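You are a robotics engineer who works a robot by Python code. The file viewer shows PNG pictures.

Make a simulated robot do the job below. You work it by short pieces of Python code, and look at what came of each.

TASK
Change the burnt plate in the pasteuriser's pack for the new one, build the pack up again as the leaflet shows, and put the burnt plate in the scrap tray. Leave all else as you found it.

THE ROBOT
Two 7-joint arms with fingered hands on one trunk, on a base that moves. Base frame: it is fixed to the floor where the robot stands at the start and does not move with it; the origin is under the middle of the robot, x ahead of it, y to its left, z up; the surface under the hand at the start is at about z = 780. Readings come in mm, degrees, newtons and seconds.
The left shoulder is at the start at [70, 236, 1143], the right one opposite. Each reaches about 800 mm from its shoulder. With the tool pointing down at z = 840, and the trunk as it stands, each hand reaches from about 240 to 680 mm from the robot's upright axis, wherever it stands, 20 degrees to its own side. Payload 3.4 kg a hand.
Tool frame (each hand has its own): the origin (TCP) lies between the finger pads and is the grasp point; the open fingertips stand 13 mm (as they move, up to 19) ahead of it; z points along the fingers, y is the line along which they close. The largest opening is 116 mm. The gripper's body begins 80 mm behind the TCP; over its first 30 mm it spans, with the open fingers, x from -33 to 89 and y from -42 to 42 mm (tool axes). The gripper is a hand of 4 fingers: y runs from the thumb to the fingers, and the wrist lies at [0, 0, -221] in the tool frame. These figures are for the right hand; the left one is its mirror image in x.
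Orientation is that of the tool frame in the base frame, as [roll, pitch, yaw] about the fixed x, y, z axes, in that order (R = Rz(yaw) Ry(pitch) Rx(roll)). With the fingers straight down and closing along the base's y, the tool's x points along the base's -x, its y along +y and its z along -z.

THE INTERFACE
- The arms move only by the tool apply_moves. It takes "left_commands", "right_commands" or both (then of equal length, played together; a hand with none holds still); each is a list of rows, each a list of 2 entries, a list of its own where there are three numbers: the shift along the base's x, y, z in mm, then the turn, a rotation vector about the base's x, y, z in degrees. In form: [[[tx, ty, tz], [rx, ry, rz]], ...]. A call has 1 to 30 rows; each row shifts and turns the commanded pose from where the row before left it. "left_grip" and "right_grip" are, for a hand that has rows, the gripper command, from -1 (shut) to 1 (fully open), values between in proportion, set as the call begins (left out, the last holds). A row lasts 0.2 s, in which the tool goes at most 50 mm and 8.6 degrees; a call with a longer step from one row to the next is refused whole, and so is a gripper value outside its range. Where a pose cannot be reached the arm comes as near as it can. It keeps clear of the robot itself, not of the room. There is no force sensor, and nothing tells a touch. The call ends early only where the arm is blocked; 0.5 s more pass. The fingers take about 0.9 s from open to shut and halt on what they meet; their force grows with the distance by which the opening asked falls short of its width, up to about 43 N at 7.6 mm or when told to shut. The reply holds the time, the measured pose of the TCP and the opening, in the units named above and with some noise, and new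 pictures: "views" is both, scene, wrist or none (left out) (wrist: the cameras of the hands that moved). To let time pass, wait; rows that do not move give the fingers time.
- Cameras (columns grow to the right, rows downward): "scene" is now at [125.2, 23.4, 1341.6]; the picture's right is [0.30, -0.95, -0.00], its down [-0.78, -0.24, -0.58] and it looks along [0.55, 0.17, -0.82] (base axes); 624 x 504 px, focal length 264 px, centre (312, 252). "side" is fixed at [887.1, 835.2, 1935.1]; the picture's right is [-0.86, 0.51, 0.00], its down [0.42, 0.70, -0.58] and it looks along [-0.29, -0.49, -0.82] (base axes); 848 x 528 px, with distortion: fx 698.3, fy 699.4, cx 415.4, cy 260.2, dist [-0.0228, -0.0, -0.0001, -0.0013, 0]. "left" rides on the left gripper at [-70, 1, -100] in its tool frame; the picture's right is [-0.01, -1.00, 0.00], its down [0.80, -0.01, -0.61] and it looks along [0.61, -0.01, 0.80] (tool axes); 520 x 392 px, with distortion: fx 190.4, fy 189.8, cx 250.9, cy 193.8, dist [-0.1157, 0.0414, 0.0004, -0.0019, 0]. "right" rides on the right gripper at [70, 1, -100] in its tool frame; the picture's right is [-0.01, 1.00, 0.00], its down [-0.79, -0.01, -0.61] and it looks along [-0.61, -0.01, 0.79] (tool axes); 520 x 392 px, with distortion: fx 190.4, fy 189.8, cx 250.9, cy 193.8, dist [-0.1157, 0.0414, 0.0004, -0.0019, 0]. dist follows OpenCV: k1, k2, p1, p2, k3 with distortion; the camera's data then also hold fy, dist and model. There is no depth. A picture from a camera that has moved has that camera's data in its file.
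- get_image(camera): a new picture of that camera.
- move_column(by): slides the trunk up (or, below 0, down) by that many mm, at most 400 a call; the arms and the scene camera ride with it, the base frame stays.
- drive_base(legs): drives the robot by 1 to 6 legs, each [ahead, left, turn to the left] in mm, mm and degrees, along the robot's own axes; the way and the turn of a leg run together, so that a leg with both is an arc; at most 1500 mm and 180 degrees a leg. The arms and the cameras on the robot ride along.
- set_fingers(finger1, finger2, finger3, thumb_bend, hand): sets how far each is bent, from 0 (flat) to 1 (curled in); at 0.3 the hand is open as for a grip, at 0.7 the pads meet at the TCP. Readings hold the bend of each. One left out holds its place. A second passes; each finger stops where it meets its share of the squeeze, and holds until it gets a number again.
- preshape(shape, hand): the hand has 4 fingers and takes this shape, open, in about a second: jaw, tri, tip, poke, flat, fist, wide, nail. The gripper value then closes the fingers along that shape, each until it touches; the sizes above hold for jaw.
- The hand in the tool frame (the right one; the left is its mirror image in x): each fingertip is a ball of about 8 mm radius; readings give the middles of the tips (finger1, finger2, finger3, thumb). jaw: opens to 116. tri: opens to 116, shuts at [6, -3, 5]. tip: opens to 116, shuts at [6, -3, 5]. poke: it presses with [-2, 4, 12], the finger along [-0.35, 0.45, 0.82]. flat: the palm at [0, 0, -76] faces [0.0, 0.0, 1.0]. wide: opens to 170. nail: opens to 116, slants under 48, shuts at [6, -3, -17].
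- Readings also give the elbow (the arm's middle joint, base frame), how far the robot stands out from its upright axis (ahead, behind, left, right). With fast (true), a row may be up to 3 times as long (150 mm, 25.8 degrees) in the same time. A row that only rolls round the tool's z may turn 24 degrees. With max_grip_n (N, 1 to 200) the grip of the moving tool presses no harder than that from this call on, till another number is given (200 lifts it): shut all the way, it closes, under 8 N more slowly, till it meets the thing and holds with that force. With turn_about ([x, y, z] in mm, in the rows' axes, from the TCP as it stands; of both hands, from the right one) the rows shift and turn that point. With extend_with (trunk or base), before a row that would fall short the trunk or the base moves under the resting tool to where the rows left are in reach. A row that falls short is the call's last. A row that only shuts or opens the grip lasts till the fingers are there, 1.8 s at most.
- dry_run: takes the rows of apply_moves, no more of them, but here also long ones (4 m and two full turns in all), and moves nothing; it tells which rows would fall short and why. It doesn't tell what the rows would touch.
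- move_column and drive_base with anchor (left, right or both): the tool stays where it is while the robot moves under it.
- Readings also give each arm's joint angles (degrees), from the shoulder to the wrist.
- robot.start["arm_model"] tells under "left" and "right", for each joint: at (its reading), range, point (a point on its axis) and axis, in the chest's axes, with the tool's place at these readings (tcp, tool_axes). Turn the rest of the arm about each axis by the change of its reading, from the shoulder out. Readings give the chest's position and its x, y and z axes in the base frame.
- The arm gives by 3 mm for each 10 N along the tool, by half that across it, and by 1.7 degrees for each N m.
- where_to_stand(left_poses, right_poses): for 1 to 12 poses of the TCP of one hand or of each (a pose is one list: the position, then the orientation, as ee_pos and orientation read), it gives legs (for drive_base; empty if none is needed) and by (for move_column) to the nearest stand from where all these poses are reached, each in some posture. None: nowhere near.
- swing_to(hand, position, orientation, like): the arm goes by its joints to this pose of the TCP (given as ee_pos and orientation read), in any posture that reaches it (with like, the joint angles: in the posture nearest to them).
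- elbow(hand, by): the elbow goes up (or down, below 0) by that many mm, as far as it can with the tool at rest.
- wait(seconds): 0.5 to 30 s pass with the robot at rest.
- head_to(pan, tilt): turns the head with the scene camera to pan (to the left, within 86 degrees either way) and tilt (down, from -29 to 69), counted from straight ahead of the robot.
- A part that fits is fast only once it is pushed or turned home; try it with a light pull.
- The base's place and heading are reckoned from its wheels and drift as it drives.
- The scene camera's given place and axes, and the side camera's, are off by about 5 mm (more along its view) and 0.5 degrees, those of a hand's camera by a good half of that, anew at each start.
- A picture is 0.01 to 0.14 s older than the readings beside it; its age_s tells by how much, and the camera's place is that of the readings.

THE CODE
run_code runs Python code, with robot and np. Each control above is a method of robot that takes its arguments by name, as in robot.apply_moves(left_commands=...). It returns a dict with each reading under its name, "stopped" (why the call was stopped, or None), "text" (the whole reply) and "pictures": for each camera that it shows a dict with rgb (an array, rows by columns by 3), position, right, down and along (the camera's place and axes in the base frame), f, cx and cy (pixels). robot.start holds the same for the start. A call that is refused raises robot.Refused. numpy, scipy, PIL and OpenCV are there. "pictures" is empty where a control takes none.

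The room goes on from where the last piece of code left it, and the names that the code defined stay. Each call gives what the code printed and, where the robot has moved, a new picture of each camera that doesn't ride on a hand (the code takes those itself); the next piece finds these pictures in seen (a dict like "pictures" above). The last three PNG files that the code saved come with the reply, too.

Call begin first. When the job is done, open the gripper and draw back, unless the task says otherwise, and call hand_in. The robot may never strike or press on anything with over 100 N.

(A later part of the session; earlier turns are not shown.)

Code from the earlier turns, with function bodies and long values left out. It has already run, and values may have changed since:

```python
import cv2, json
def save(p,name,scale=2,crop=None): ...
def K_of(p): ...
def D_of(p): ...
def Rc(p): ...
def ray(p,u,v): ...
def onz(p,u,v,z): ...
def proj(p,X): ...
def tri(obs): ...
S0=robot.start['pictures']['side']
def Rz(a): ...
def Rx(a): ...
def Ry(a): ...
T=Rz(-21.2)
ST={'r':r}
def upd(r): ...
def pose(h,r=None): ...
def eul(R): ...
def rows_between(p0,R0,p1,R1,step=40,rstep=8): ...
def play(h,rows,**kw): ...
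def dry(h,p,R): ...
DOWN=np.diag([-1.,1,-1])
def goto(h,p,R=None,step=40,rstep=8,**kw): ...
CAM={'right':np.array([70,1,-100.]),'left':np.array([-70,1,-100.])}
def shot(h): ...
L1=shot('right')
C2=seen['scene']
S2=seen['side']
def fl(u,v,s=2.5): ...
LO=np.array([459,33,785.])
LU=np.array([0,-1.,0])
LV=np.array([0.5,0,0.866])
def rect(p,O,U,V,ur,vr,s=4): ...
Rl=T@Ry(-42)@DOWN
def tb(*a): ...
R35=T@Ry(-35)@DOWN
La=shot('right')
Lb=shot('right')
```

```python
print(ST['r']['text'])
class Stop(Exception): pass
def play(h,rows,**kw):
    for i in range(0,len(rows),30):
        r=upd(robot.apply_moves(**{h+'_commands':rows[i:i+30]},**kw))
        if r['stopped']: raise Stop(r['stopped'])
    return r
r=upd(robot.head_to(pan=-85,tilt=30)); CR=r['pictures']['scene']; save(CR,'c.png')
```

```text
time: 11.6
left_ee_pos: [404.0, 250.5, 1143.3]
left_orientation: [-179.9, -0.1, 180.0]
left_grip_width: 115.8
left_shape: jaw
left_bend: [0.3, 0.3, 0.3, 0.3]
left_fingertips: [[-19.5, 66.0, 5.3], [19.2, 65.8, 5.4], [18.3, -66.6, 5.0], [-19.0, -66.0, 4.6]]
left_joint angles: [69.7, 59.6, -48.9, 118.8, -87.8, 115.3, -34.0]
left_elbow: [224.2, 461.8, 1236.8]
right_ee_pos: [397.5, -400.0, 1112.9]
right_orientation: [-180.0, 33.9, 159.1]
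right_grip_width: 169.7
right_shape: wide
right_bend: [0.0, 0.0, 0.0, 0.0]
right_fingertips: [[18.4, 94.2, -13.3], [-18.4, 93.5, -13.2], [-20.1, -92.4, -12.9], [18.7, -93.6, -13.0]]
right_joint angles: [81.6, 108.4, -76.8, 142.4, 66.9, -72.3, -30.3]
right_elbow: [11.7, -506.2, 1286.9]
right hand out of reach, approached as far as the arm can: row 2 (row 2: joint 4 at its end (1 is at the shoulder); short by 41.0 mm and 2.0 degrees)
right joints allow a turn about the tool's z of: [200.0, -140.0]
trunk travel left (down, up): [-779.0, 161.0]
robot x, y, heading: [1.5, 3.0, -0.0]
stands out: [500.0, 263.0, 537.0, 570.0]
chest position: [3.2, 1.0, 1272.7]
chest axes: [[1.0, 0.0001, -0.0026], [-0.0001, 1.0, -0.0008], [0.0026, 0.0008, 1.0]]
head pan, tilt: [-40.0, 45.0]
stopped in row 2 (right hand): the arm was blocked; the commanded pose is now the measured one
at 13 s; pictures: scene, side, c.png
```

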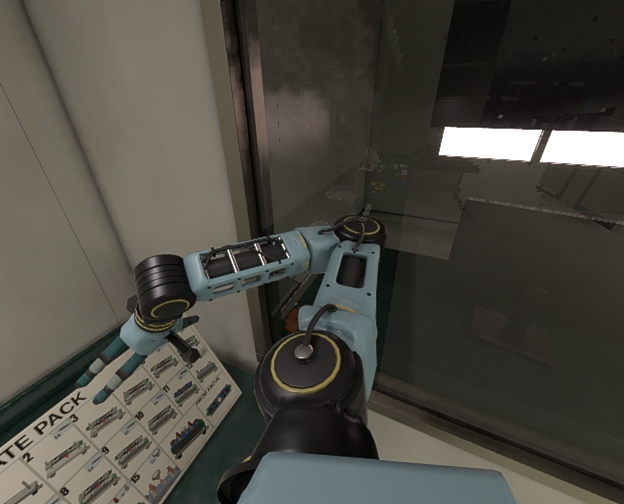

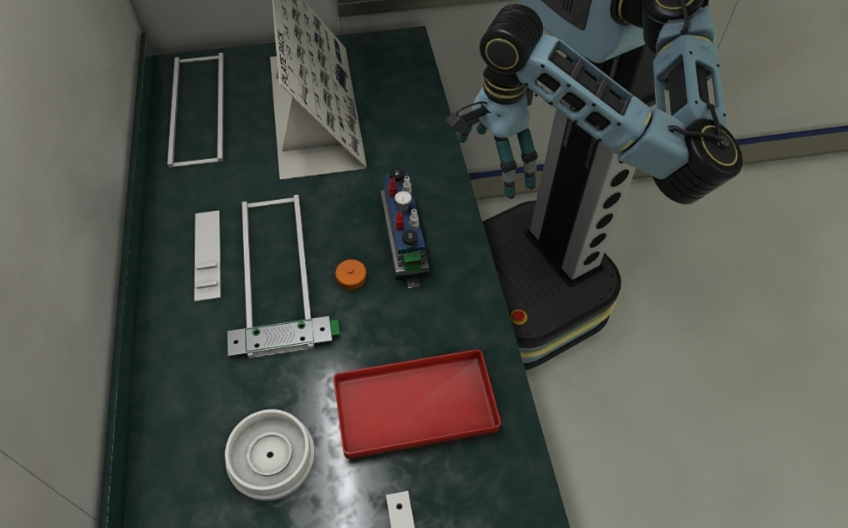

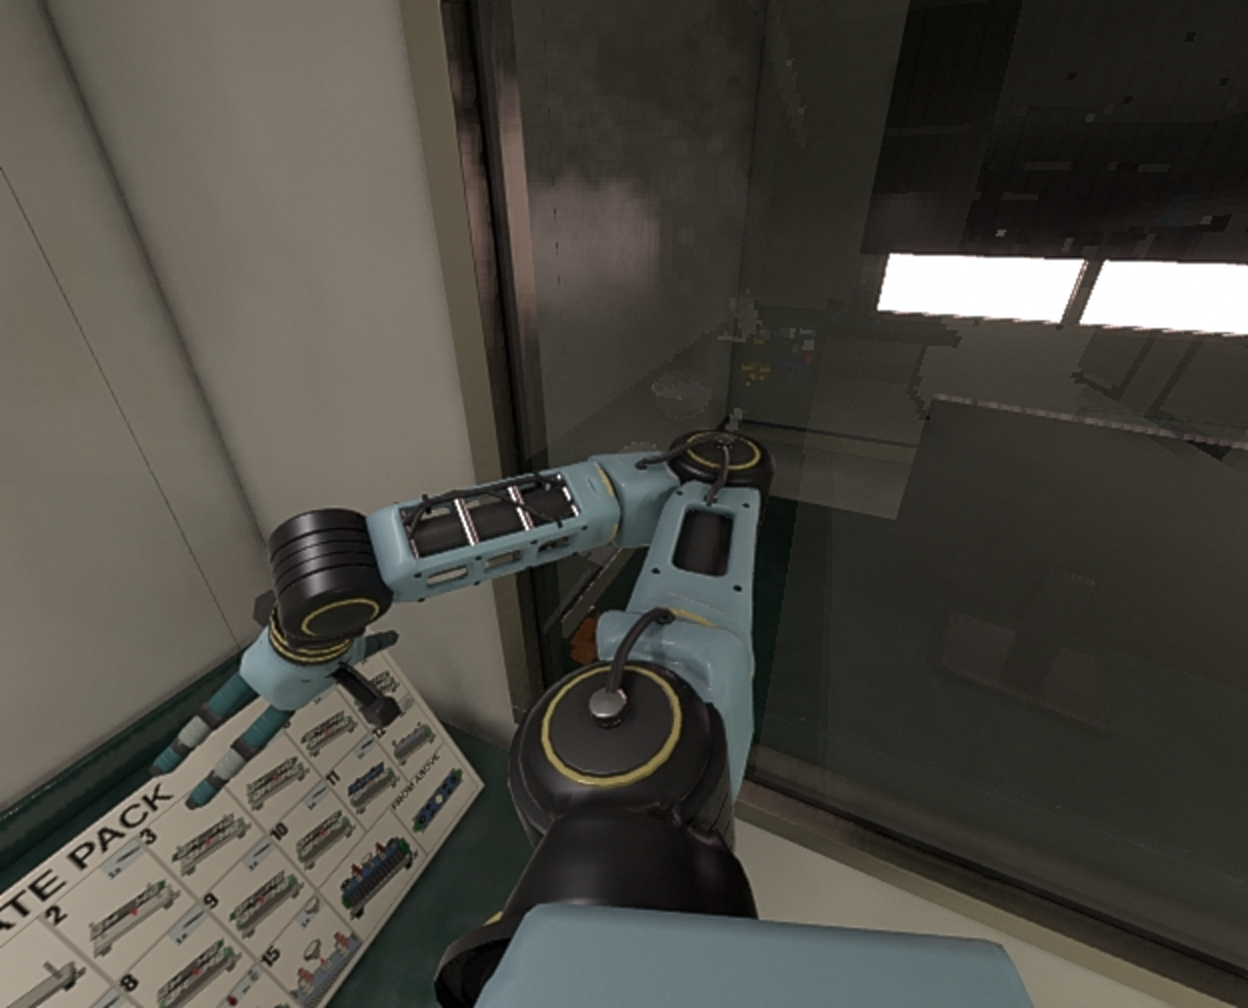

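```python
r=upd(robot.drive_base(legs=[[0.362*280,0.932*280,0]]))
print(r['stopped'],r['robot x, y, heading'])
if not r['stopped']:
    r=upd(robot.drive_base(legs=[[0,0,-21.2]]))
    print(r['stopped'],r['robot x, y, heading'])
    r=upd(robot.head_to(pan=0,tilt=50))
print(r['text'])
```

```text
None [102.8, 264.0, -0.5]
None [104.5, 261.3, -21.3]
time: 19.0
left_ee_pos: [567.7, 346.5, 1146.1]
left_orientation: [180.0, 0.0, 158.4]
left_grip_width: 115.8
left_shape: jaw
left_bend: [0.3, 0.3, 0.3, 0.3]
left_fingertips: [[-19.5, 66.0, 5.3], [19.2, 65.8, 5.4], [18.3, -66.6, 5.0], [-19.0, -66.0, 4.6]]
left_joint angles: [69.7, 59.5, -48.9, 118.6, -87.9, 115.3, -34.1]
left_elbow: [479.7, 610.6, 1232.5]
right_ee_pos: [322.5, -256.0, 1112.8]
right_orientation: [179.9, 33.9, 137.3]
right_grip_width: 169.8
right_shape: wide
right_bend: [0.0, 0.0, 0.0, 0.0]
right_fingertips: [[18.4, 94.2, -13.3], [-18.4, 93.5, -13.2], [-20.1, -92.4, -12.9], [18.7, -93.6, -13.0]]
right_joint angles: [81.6, 108.3, -76.7, 142.2, 66.9, -72.3, -30.4]
right_elbow: [-73.8, -207.5, 1289.8]
trunk travel left (down, up): [-779.0, 161.0]
robot x, y, heading: [104.5, 261.3, -21.3]
stands out: [499.0, 263.0, 535.0, 572.0]
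chest position: [103.9, 263.0, 1272.6]
chest axes: [[0.9297, -0.3684, -0.0017], [0.3684, 0.9297, 0.0004], [0.0014, -0.001, 1.0]]
head pan, tilt: [-0.1, 49.9]
at 19 s; pictures: scene, side
```

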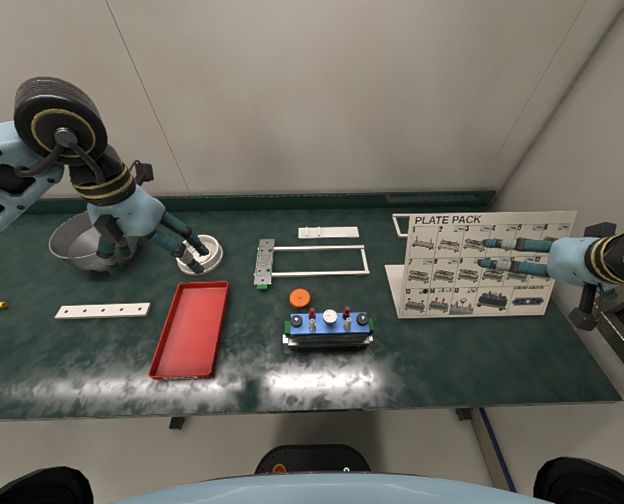

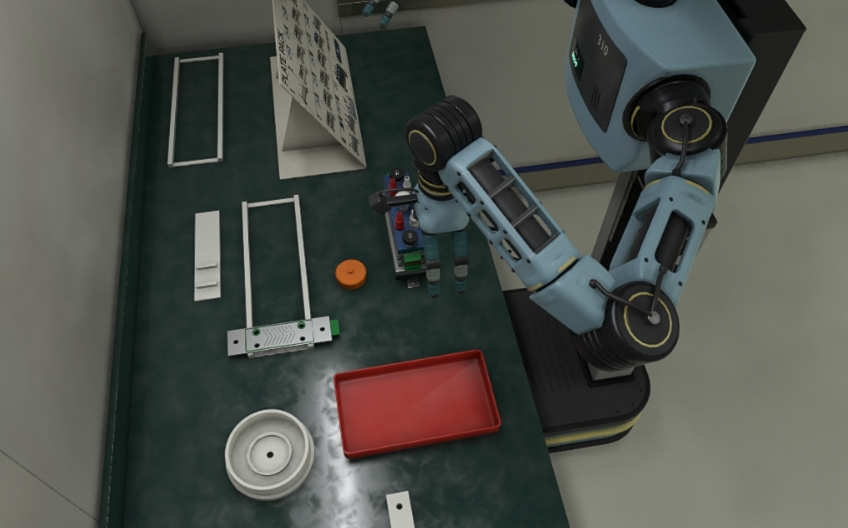

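```python
C3=seen['scene']
save(C3,'c.png',4,(140,200,420,400))
for n,(u,v,z) in dict(leafBL=(399,318,785),leafBR=(545,315,785),edgeL=(0,419,780),edgeR=(622,402,780),nutL=(297,320,893),nutR=(362,319,893),orange=(300,297,803),wallcorner=(494,206,780)).items():
    print(n,T.T@onz(C3,u,v,z))
print(T.T@np.array([492.8,151,892.7]),T.T@np.array([437.8,4.9,895.5]))
print(dry('right',tb(465,-200,895),Rl))
```

```text
leafBL [465.7  32.7 785. ]
leafBR [ 470.7 -385.   785. ]
edgeL [232.2 983.3 780. ]
edgeR [ 252.  -442.3  780. ]
nutL [410.8 314.6 893. ]
nutR [411.8 160.1 893. ]
orange [525.7 312.9 803. ]
wallcorner [ 949.9 -459.2  780. ]
[404.8 319.  892.7] [406.4 162.9 895.5]
every row is in reach
right fingertips at the last pose, as now bent (base frame): [[374.0, -258.0, 892.0], [400.0, -268.0, 917.0], [333.0, -443.0, 917.0], [306.0, -434.0, 892.0]]
at 19 s; pictures: scene, side, c.png
```

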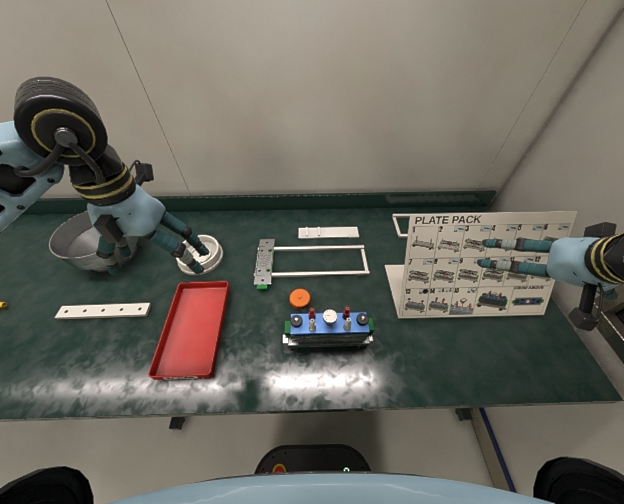

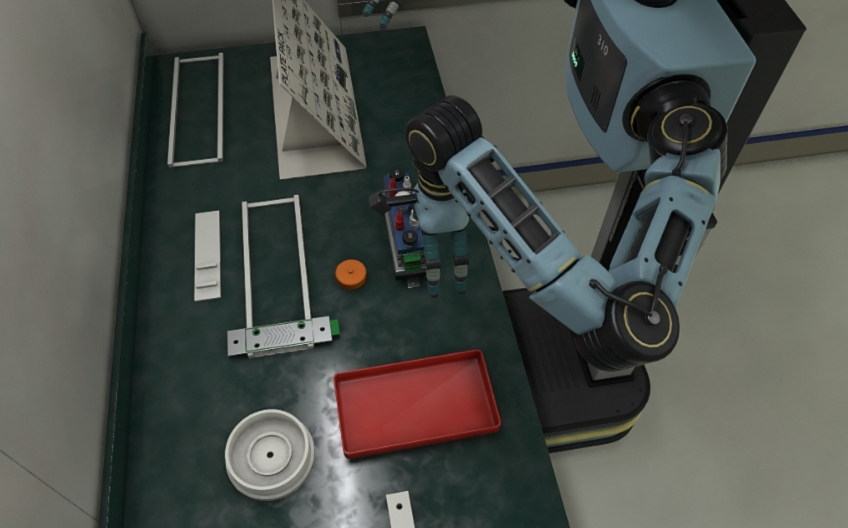

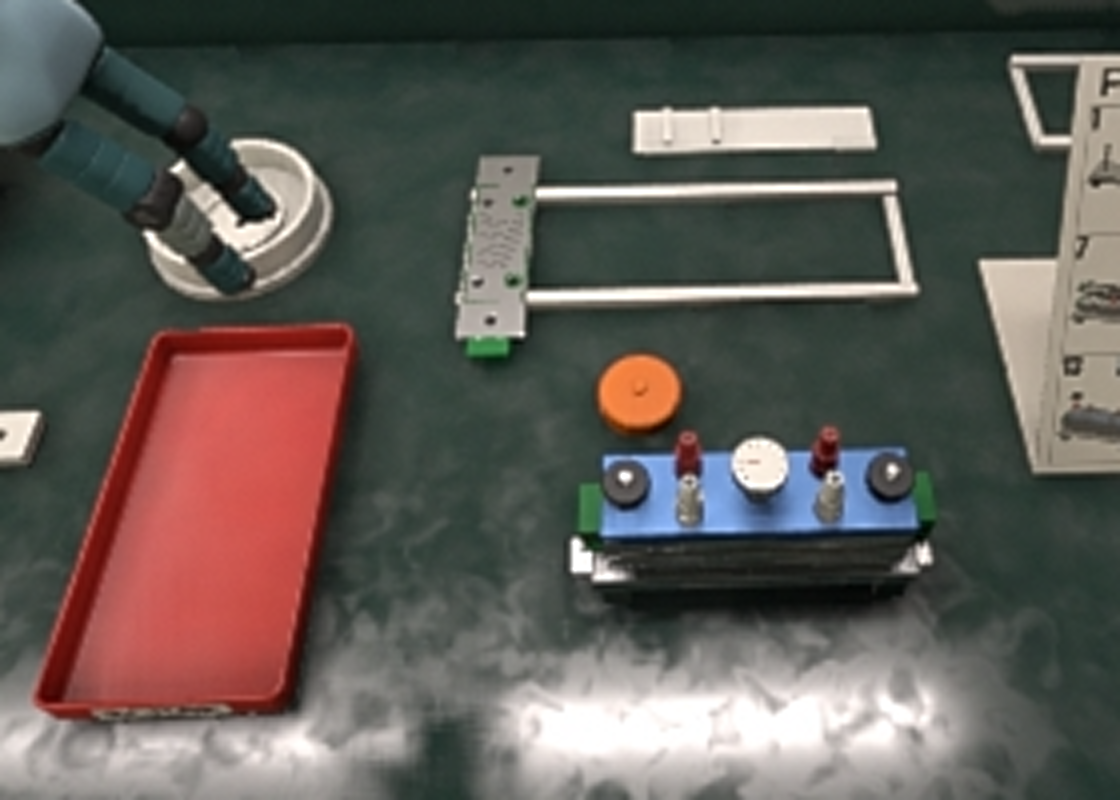

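```python
LO=np.array([465,33,785.])
goto('right',tb(450,-150,980),Rl)
goto('right',tb(465,-230,895),Rl); print(T.T@ST['r']['right_elbow'])
Lb=shot('right')
goto('right',tb(465,-70,895),Rl)
Lc=shot('right')
save(rect(Lb,T@LO,T@LU,LV,(170,420),(0,190),5),'a.png',1)
save(rect(Lc,T@LO,T@LU,LV,(0,230),(0,190),5),'b.png',1)
goto('right',tb(520,-70,990),Rl)
Ld=shot('right')
save(rect(Ld,T@LO,T@LU,LV,(0,230),(110,290),5),'c.png',1)
goto('right',tb(440,-30,1020),Rl)
```

```text
goto err right [-1.5  0.2  2.8] 0.3
[  82.1 -228.  1259.3]
goto err right [-0.4 -0.1 -3.2] 0.2
at 26 s; pictures: scene, side, a.png, b.png, c.png
```

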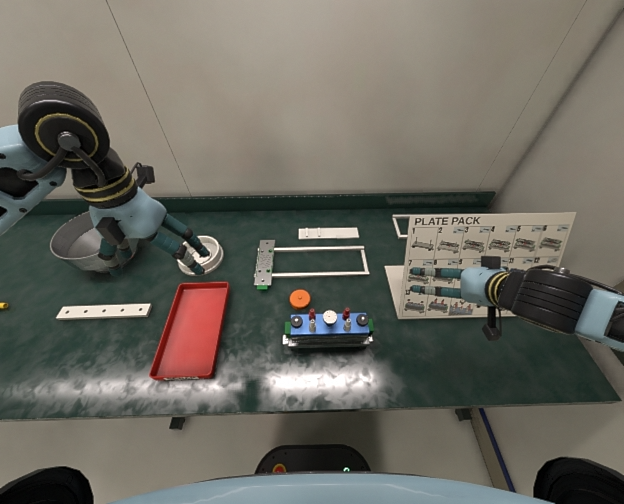

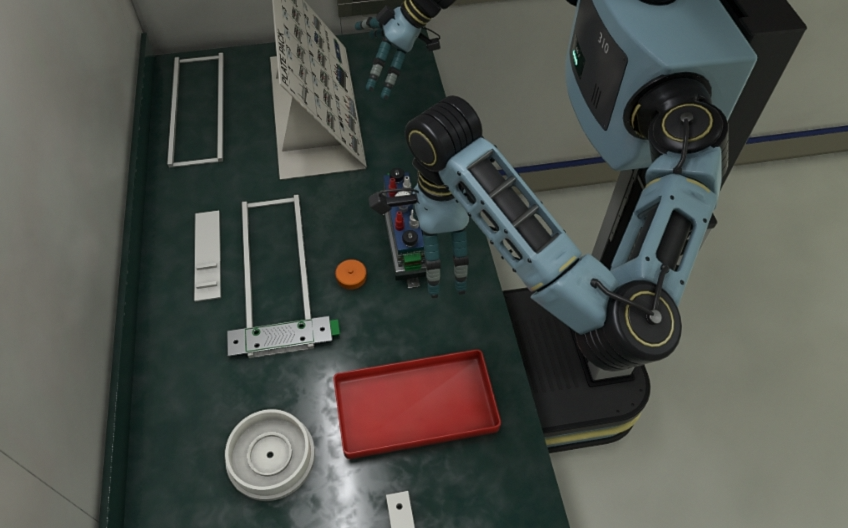

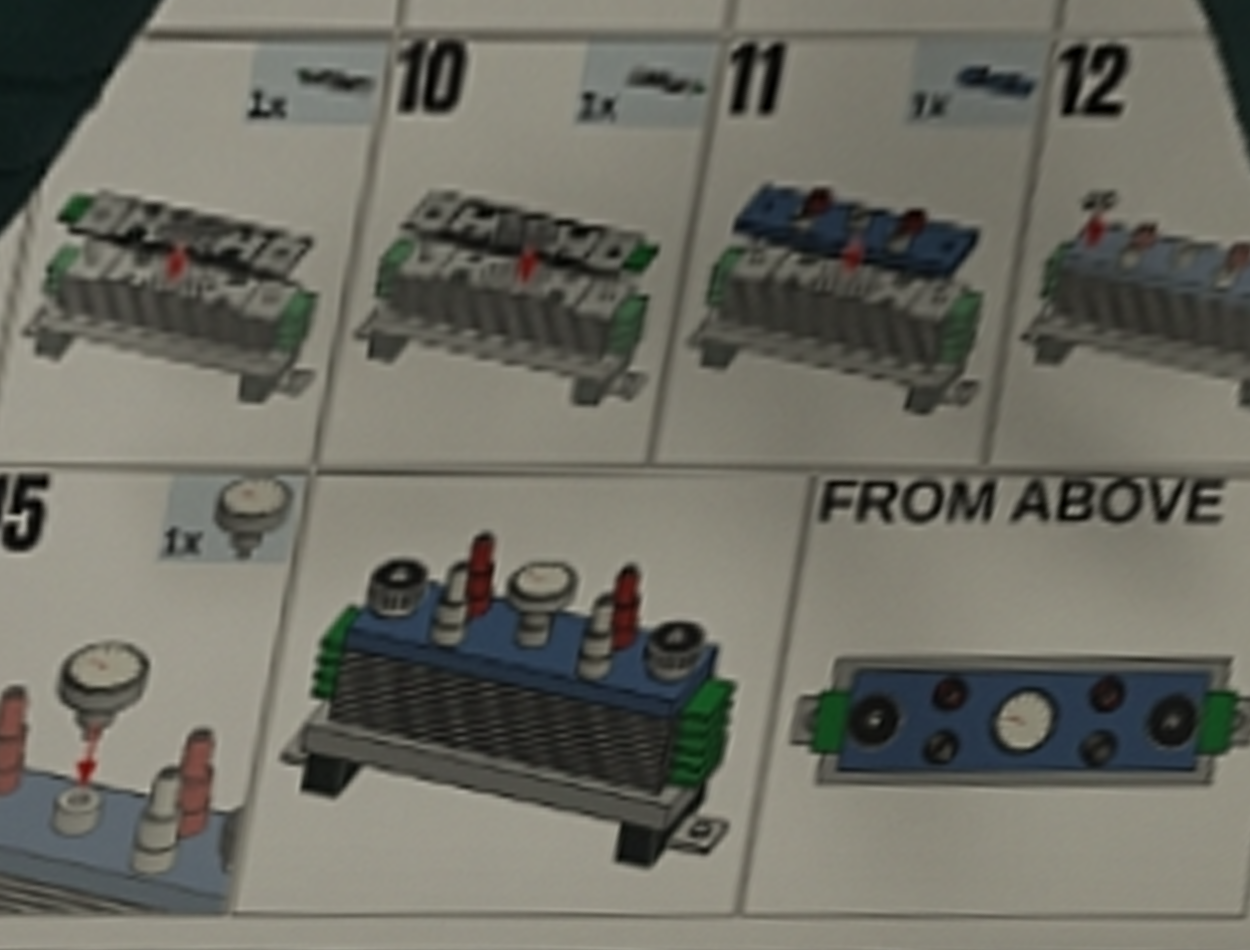

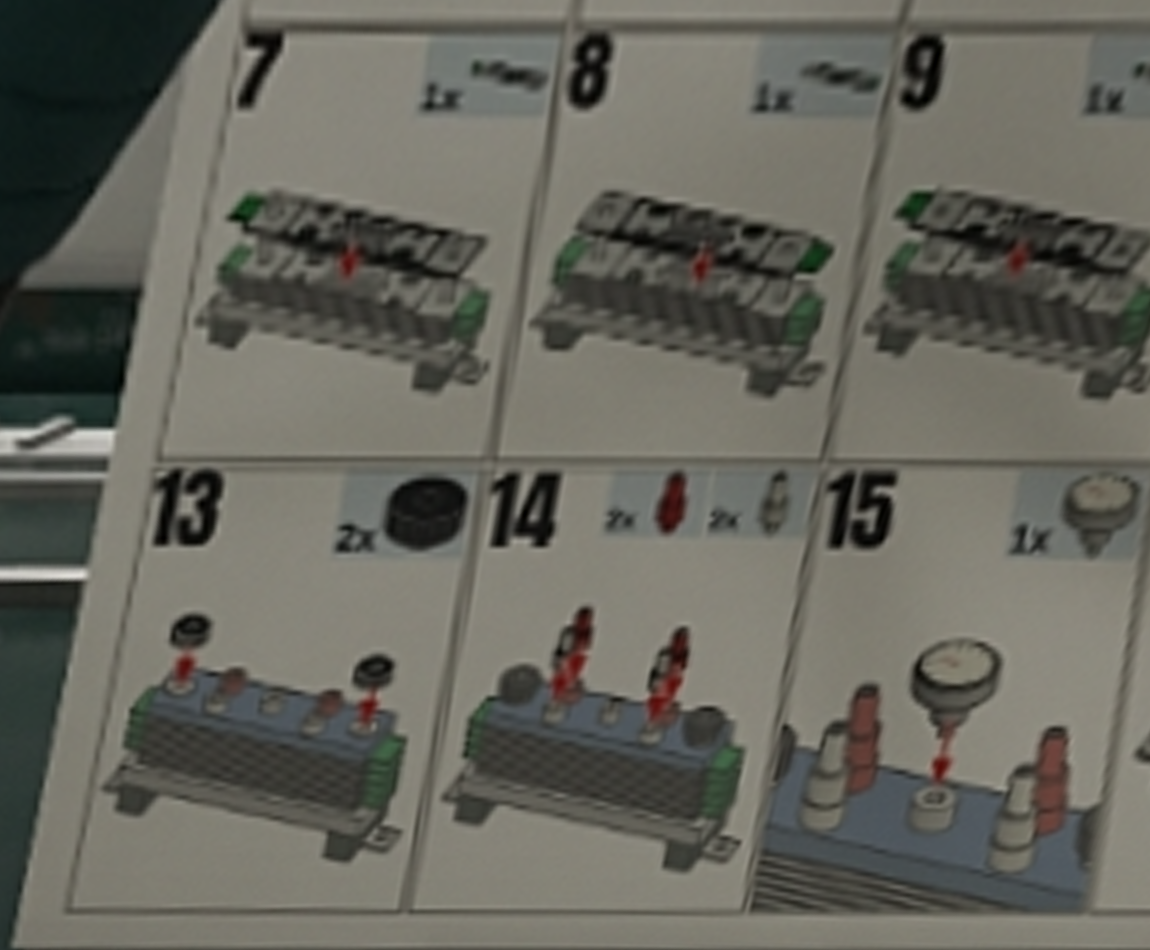

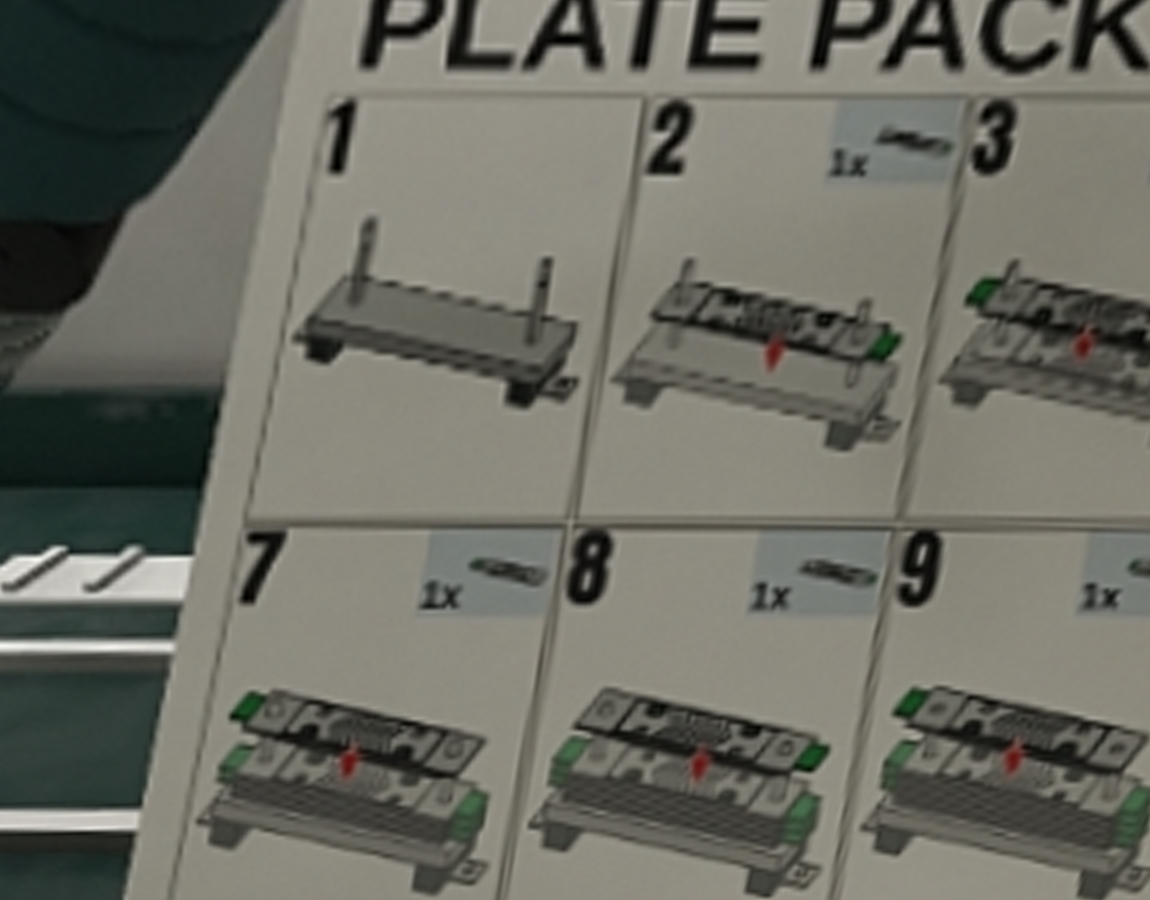

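```python
RD=T@DOWN
goto('right',tb(430,150,1030),RD)
goto('right',tb(455,238,975),RD)
P1=shot('right'); save(P1['rgb'][::-1,::-1],'a.png',4,(110,190,430,392))
print(dry('right',tb(350,238,960),R35))
goto('right',tb(350,238,965),R35)
print(dry('right',tb(358,238,855),R35))
```

```text
every row is in reach
right fingertips at the last pose, as now bent (base frame): [[423.0, 192.0, 959.0], [452.0, 181.0, 981.0], [385.0, 6.0, 980.0], [356.0, 16.0, 958.0]]
every row is in reach
right fingertips at the last pose, as now bent (base frame): [[432.0, 188.0, 854.0], [461.0, 177.0, 876.0], [394.0, 3.0, 876.0], [364.0, 13.0, 855.0]]
at 31 s; pictures: scene, side, a.png
```

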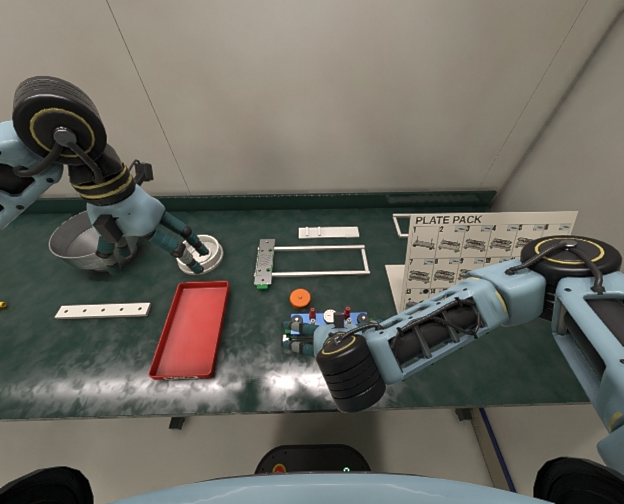

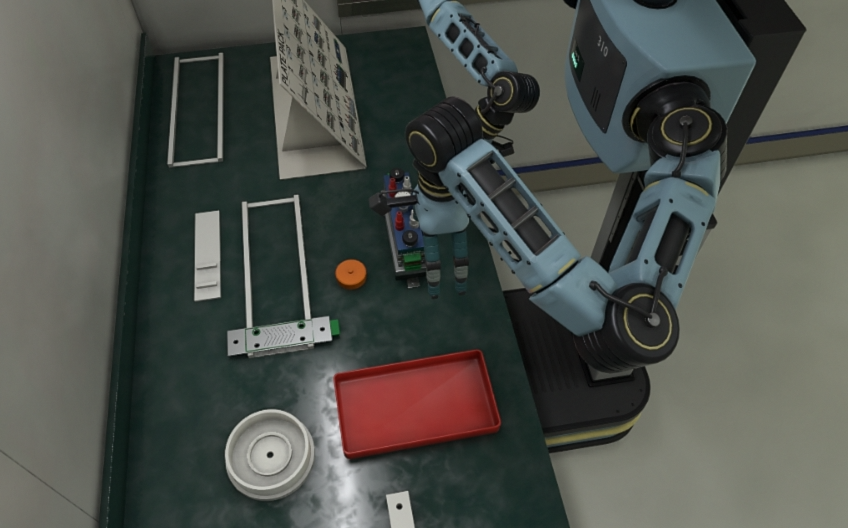

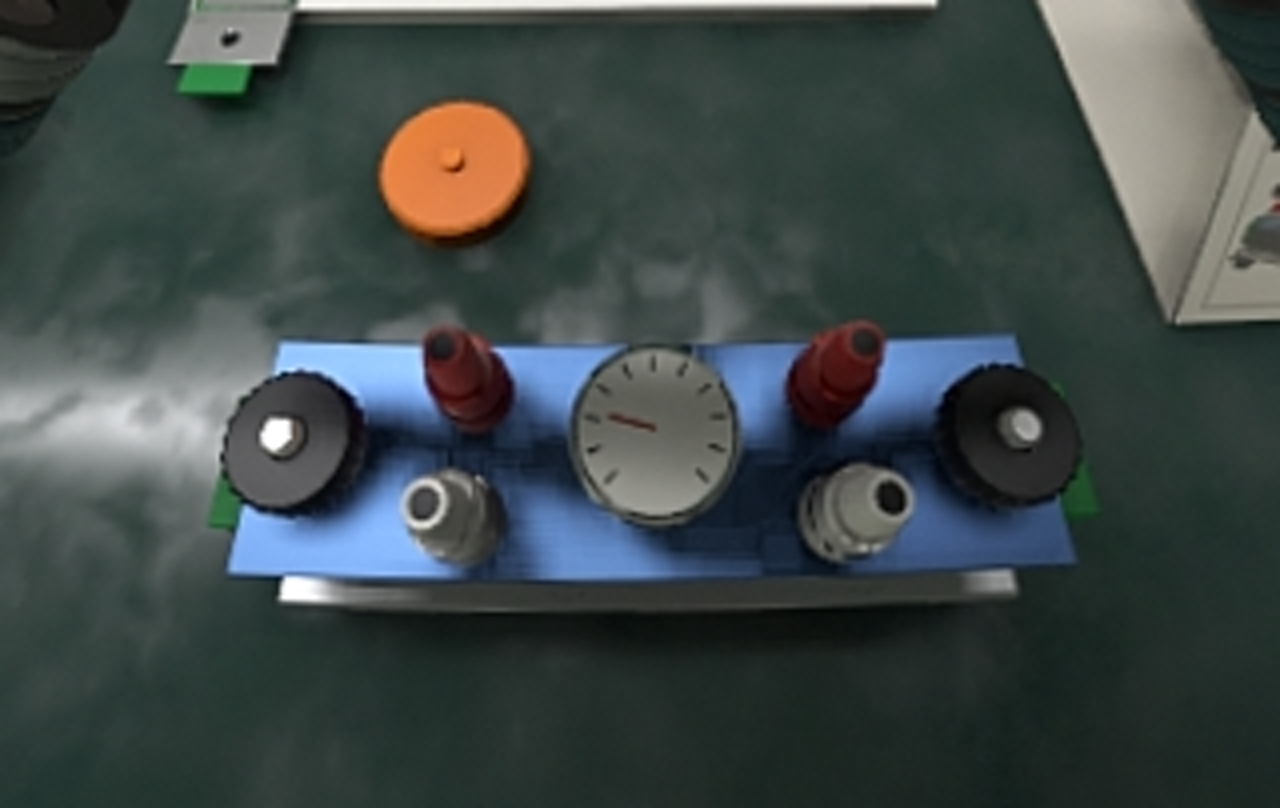

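```python
P2=shot('right')
goto('right',tb(350,238,850),R35)
P3=shot('right')
save(P2['rgb'][::-1,::-1],'a.png',4,(110,190,430,392))
save(P3['rgb'][::-1,::-1],'b.png',4,(100,110,440,350))
```

```text
at 32 s; pictures: scene, side, a.png, b.png
```

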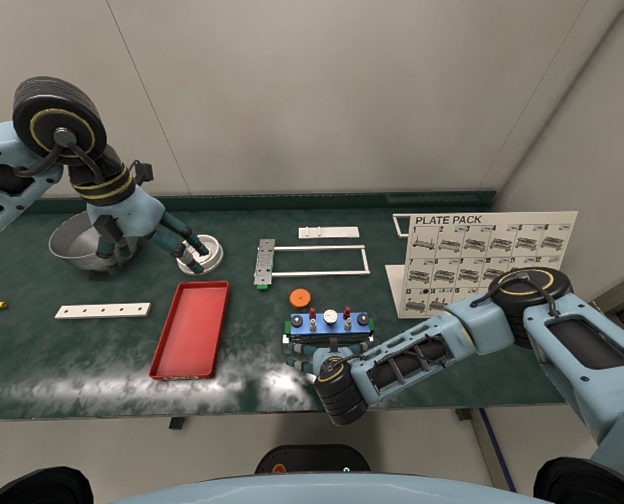

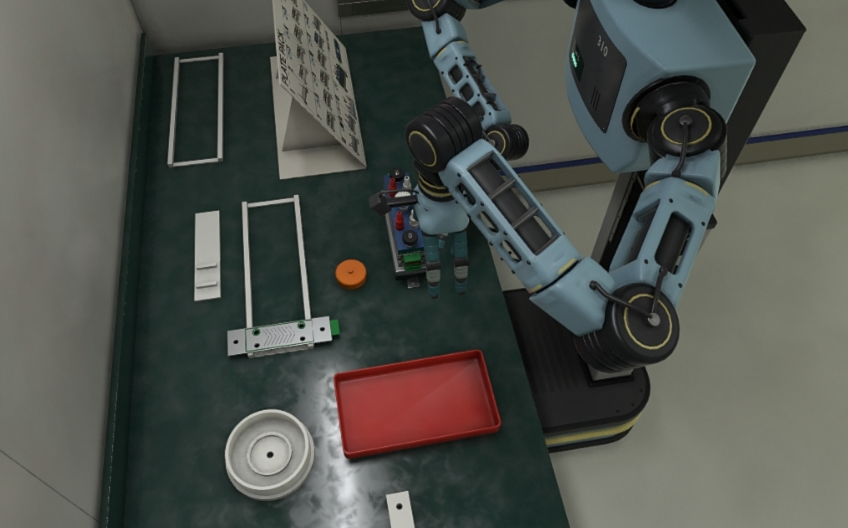

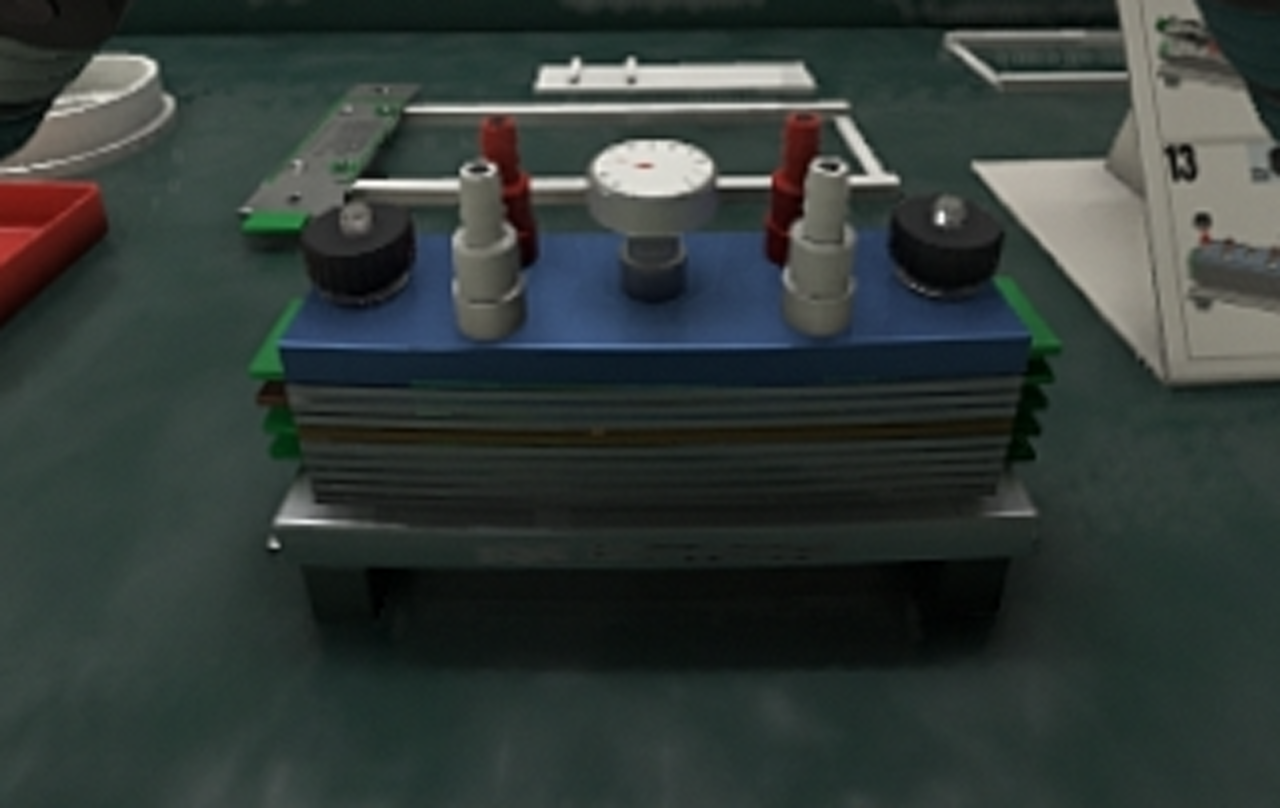

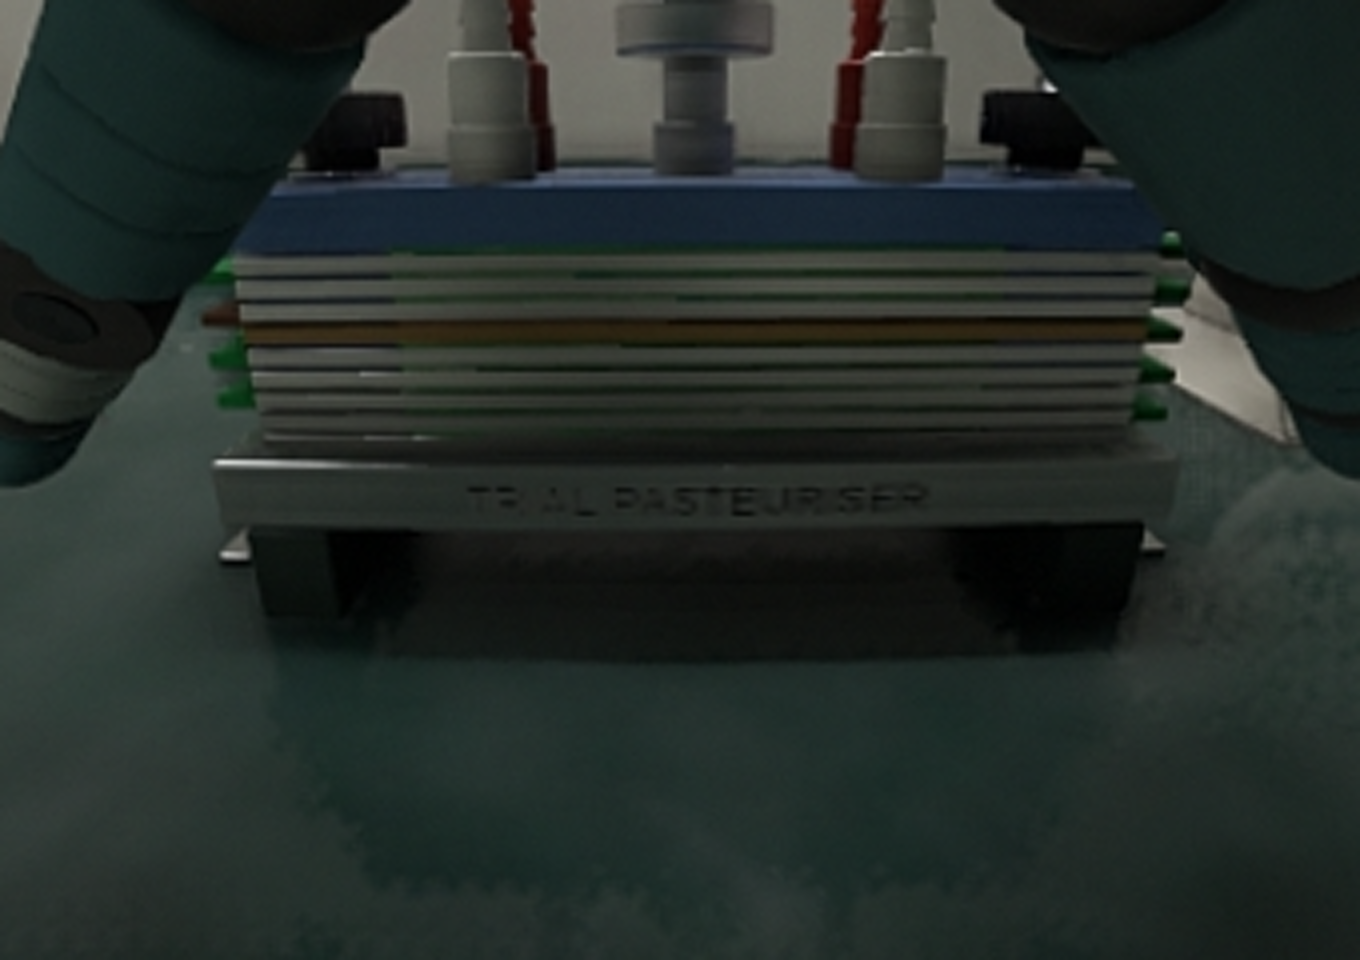

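```python
def fp(p,u,v,crop=(110,190),s=4): return (p,519-(crop[0]+(u+.5)/s-.5),391-(crop[1]+(v+.5)/s-.5))
def tt(*obs):
    X,e=tri(obs); return T.T@X,np.array(e)
pairs=dict(FL=((230,573),(281,343)),FR=((1075,563),(1031,337)),studL=((277,436),(354,208)),studR=((1022,428),(950,202)),redL=((441,346),(497,121)),redR=((866,342),(803,117)),whL=((425,502),(479,168)),whR=((890,496),(829,164)),gauge=((655,428),(653,167)),baseFL=((280,600),(275,521)),baseFR=((1018,594),(1036,514)),nutL=((289,443),(356,228)),nutR=((1012,436),(947,222)))
for k,(a,b) in pairs.items(): print(k,*tt(fp(P1,*a),fp(P2,*b)))
c3=(100,110)
print('baseFL',*tt(fp(P1,280,600),fp(P2,275,521),fp(P3,215,462,c3)))
print('baseFR',*tt(fp(P1,1018,594),fp(P2,1036,514),fp(P3,1177,455,c3)))
def onX(o3,X):
    o,d=ray(*o3); o=T.T@o; d=T.T@d; return o+d*(X-o[0])/d[0]
for v in (186,248,255,270,276,295,300,320,343,365,388,410,430): print(v,onX(fp(P3,690,v,c3),384))
for n,(u,v) in dict(nutTop=(1040,92),nutStep=(1040,142),nutBot=(1040,168),wash=(1040,177),nutEdge=(982,120),hubL=(1008,155),hubR=(1083,155),gaugeBot=(695,56),gaugeTop=(695,2)).items(): print(n,onX(fp(P3,u,v,c3),400))
for p in (P1,P2,P3): print(T.T@p['position'])
print(T.T@onz(*fp(P1,280,342),875),T.T@onz(*fp(P1,1016,336),875))
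```

```text
FL [387.  328.1 877. ] [0.3 0.3]
FR [386.8 138.9 875.7] [0.1 0.1]
studL [411.8 313.8 901.5] [0.2 0.2]
studR [411.8 154.2 900.7] [0.8 0.8]
redL [426.6 276.2 920.3] [0.4 0.4]
redR [426.5 191.8 920.3] [0.1 0.1]
whL [398.6 275.9 920.6] [0.3 0.3]
whR [398.6 191.8 920.3] [0.5 0.5]
gauge [412.5 233.8 913. ] [0.5 0.5]
baseFL [380.9 337.8 820.5] [0.2 0.2]
baseFR [380.2 130.2 820.4] [0.1 0.1]
nutL [411.3 313.7 895.5] [0.1 0.1]
nutR [411.1 154.4 894.9] [0.6 0.6]
baseFL [380.8 337.9 820.6] [0.4 0.  0.4]
baseFR [380.4 130.4 820.3] [0.4 0.3 0.7]
186 [384.  236.3 876.6]
248 [384.  236.3 864.7]
255 [384.  236.3 863.4]
270 [384.  236.3 860.4]
276 [384.  236.3 859.2]
295 [384.  236.3 855.4]
300 [384.  236.3 854.4]
320 [384.  236.3 850.3]
343 [384.  236.3 845.5]
365 [384.  236.3 840.9]
388 [384.  236.3 835.9]
410 [384.  236.3 831. ]
430 [384.  236.4 826.5]
nutTop [400.  162.9 894.9]
nutStep [400.  161.8 884.6]
nutBot [400.  161.1 879.2]
wash [400.  160.9 877.3]
nutEdge [400.  174.9 889. ]
hubL [400.  168.5 881.8]
hubR [400.  151.8 882.1]
gaugeBot [400.  234.9 901.3]
gaugeTop [400.  234.9 911.6]
[ 386.5  239.8 1075.4]
[ 235.7  238.2 1006.8]
[238.3 240.3 890.2]
[438.4 330.  875. ] [438.1 137.6 875. ]
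at 32 s; pictures: none, as the robot has not moved
```

```python
import time
goto('right',tb(350,238,980),R35)
goto('right',tb(400,200,1020),RD)
Z=[[[0,0,0],[0,0,0]]]
def grip(h,g,n=None):
    kw={h+'_grip':float(g)}
    if n: kw['max_grip_n']=n
    return play(h,Z,**kw)
ims=[]
for sh in ('jaw','tri','tip','nail'):
    upd(robot.preshape(shape=sh,hand='right'))
    for g in (-0.15,-0.5):
        r=grip('right',g); print(sh,g,r['right_grip_width'],r['right_bend'],r['right_fingertips'])
    ims.append(shot('right')['rgb'][::-1,::-1][40:300,140:400])
save(np.vstack([np.hstack(ims[:2]),np.hstack(ims[2:])]),'a.png',2)
```

```text
jaw -0.15 49.5 [0.53, 0.53, 0.53, 0.52] [[19.1, 32.6, 3.2], [-18.7, 33.4, 5.0], [-18.4, -31.6, 4.3], [18.5, -33.7, 3.5]]
jaw -0.5 27.6 [0.61, 0.61, 0.61, 0.6] [[18.1, 21.5, 5.7], [-18.7, 21.9, 4.4], [-19.6, -22.2, 4.3], [18.9, -22.3, 4.6]]
tri -0.15 48.0 [0.53, 0.53, 0.53, 0.54] [[18.4, 31.8, 4.3], [-18.8, 32.5, 4.8], [-18.8, -31.2, 5.3], [19.1, -32.7, 6.0]]
tri -0.5 27.6 [0.61, 0.61, 0.61, 0.61] [[19.6, 21.6, 5.1], [-19.0, 22.1, 5.4], [-18.7, -21.6, 4.6], [18.9, -22.4, 4.6]]
tip -0.15 48.2 [0.54, 0.54, 0.54, 0.53] [[19.3, 31.6, 3.8], [-19.0, 32.1, 3.8], [-18.5, -31.7, 4.8], [19.2, -31.8, 5.7]]
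tip -0.5 28.2 [0.61, 0.6, 0.61, 0.61] [[18.3, 21.4, 3.7], [-19.2, 22.2, 3.6], [-18.8, -22.5, 4.3], [18.8, -23.0, 4.1]]
nail -0.15 48.8 [0.58, 0.58, 0.58, 0.48] [[18.5, 27.3, -13.3], [-19.5, 28.0, -13.8], [-18.7, -28.0, -13.0], [18.6, -29.4, -12.7]]
nail -0.5 28.7 [0.65, 0.64, 0.64, 0.48] [[19.1, 21.8, -16.5], [-18.8, 22.7, -17.2], [-18.9, -22.1, -17.6], [18.1, -22.9, -16.7]]
at 52 s; pictures: scene, side, a.png
```

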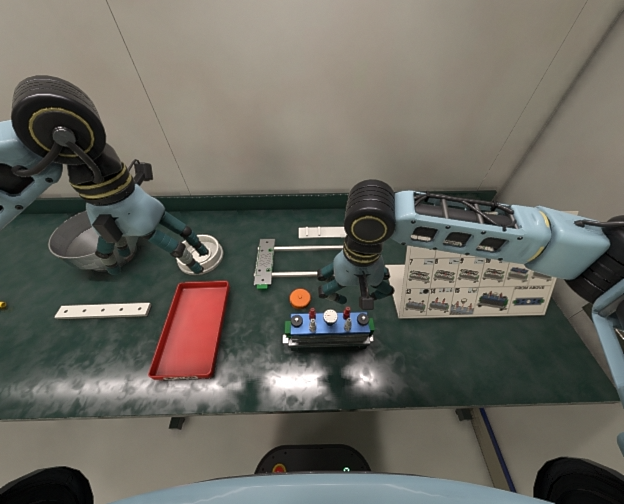

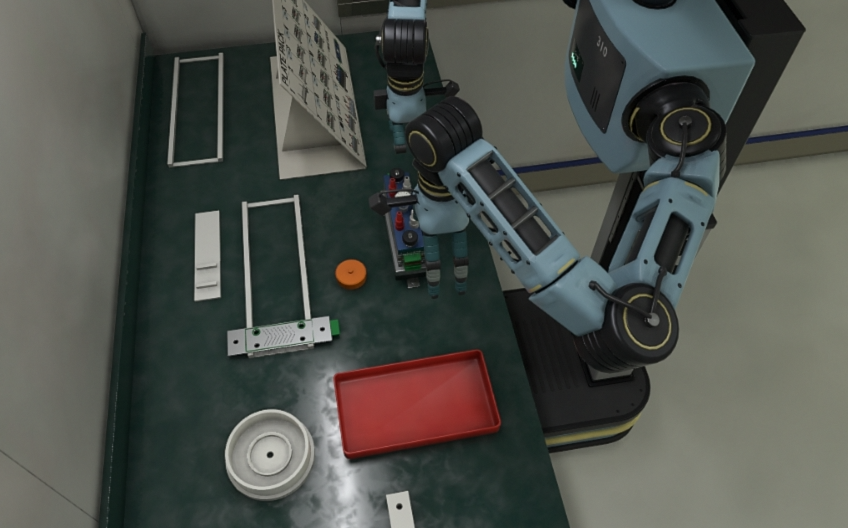

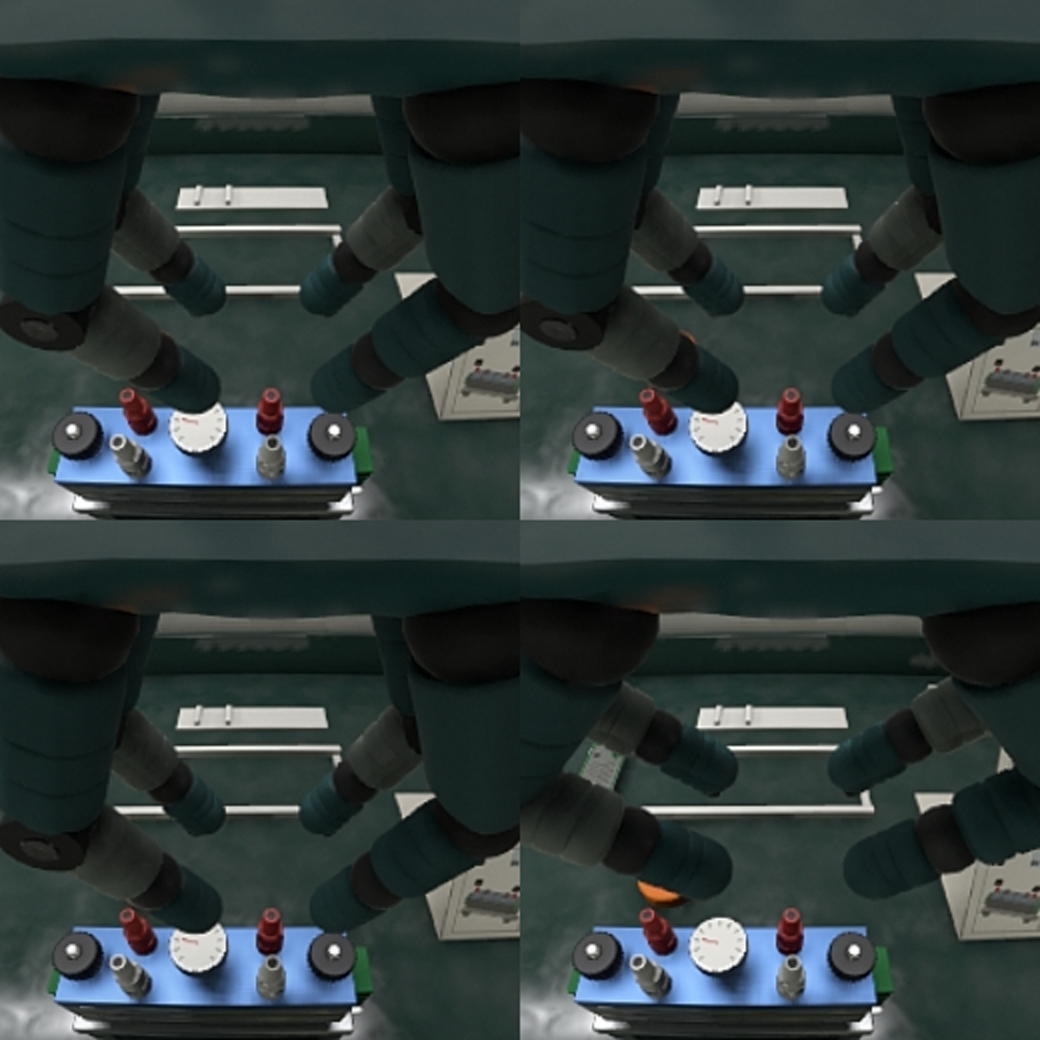

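```python
upd(robot.preshape(shape='wide',hand='right'))
for z in (150,250,350): print(z,onz(S0,567,279,z),onz(S0,531,231,z),onz(S0,530,350,z))
print(ST['r']['right_joint angles'],ST['r']['left_joint angles'],ST['r']['chest position'])
def P6(p,R): return list(map(float,p))+list(map(float,eul(R)))
def Ry_(a): return T@Rz(a)@DOWN
ps=[P6(tb(412,234,870),Ry_(90)),P6(tb(412,234,950),Ry_(90)),P6(tb(412,135,895),Ry_(-90)),P6(tb(412,333,895),Ry_(90)),P6(tb(669,440,800),Ry_(0)),P6(tb(669,140,800),Ry_(0)),P6(tb(440,605,800),Ry_(0))]
print(robot.where_to_stand(right_poses=ps)['text'])
```

```text
150 [-119.8   54.4  150. ] [-134.6 -152.7  150. ] [122.8 194.3 150. ]
250 [-63.4  98.2 250. ] [-77.4 -97.3 250. ] [165.6 230.2 250. ]
350 [ -7.  141.9 350. ] [-20.1 -42.  350. ] [208.4 266.1 350. ]
[81.2, 35.7, -85.9, 114.2, 82.6, -91.9, -12.3] [69.8, 59.6, -48.8, 118.8, -87.7, 115.4, -33.9] [105.4, 262.3, 1272.0]
legs: [[150.0, 300.0, 0.0]]
by: -300.0
at 53 s; pictures: scene, side
```

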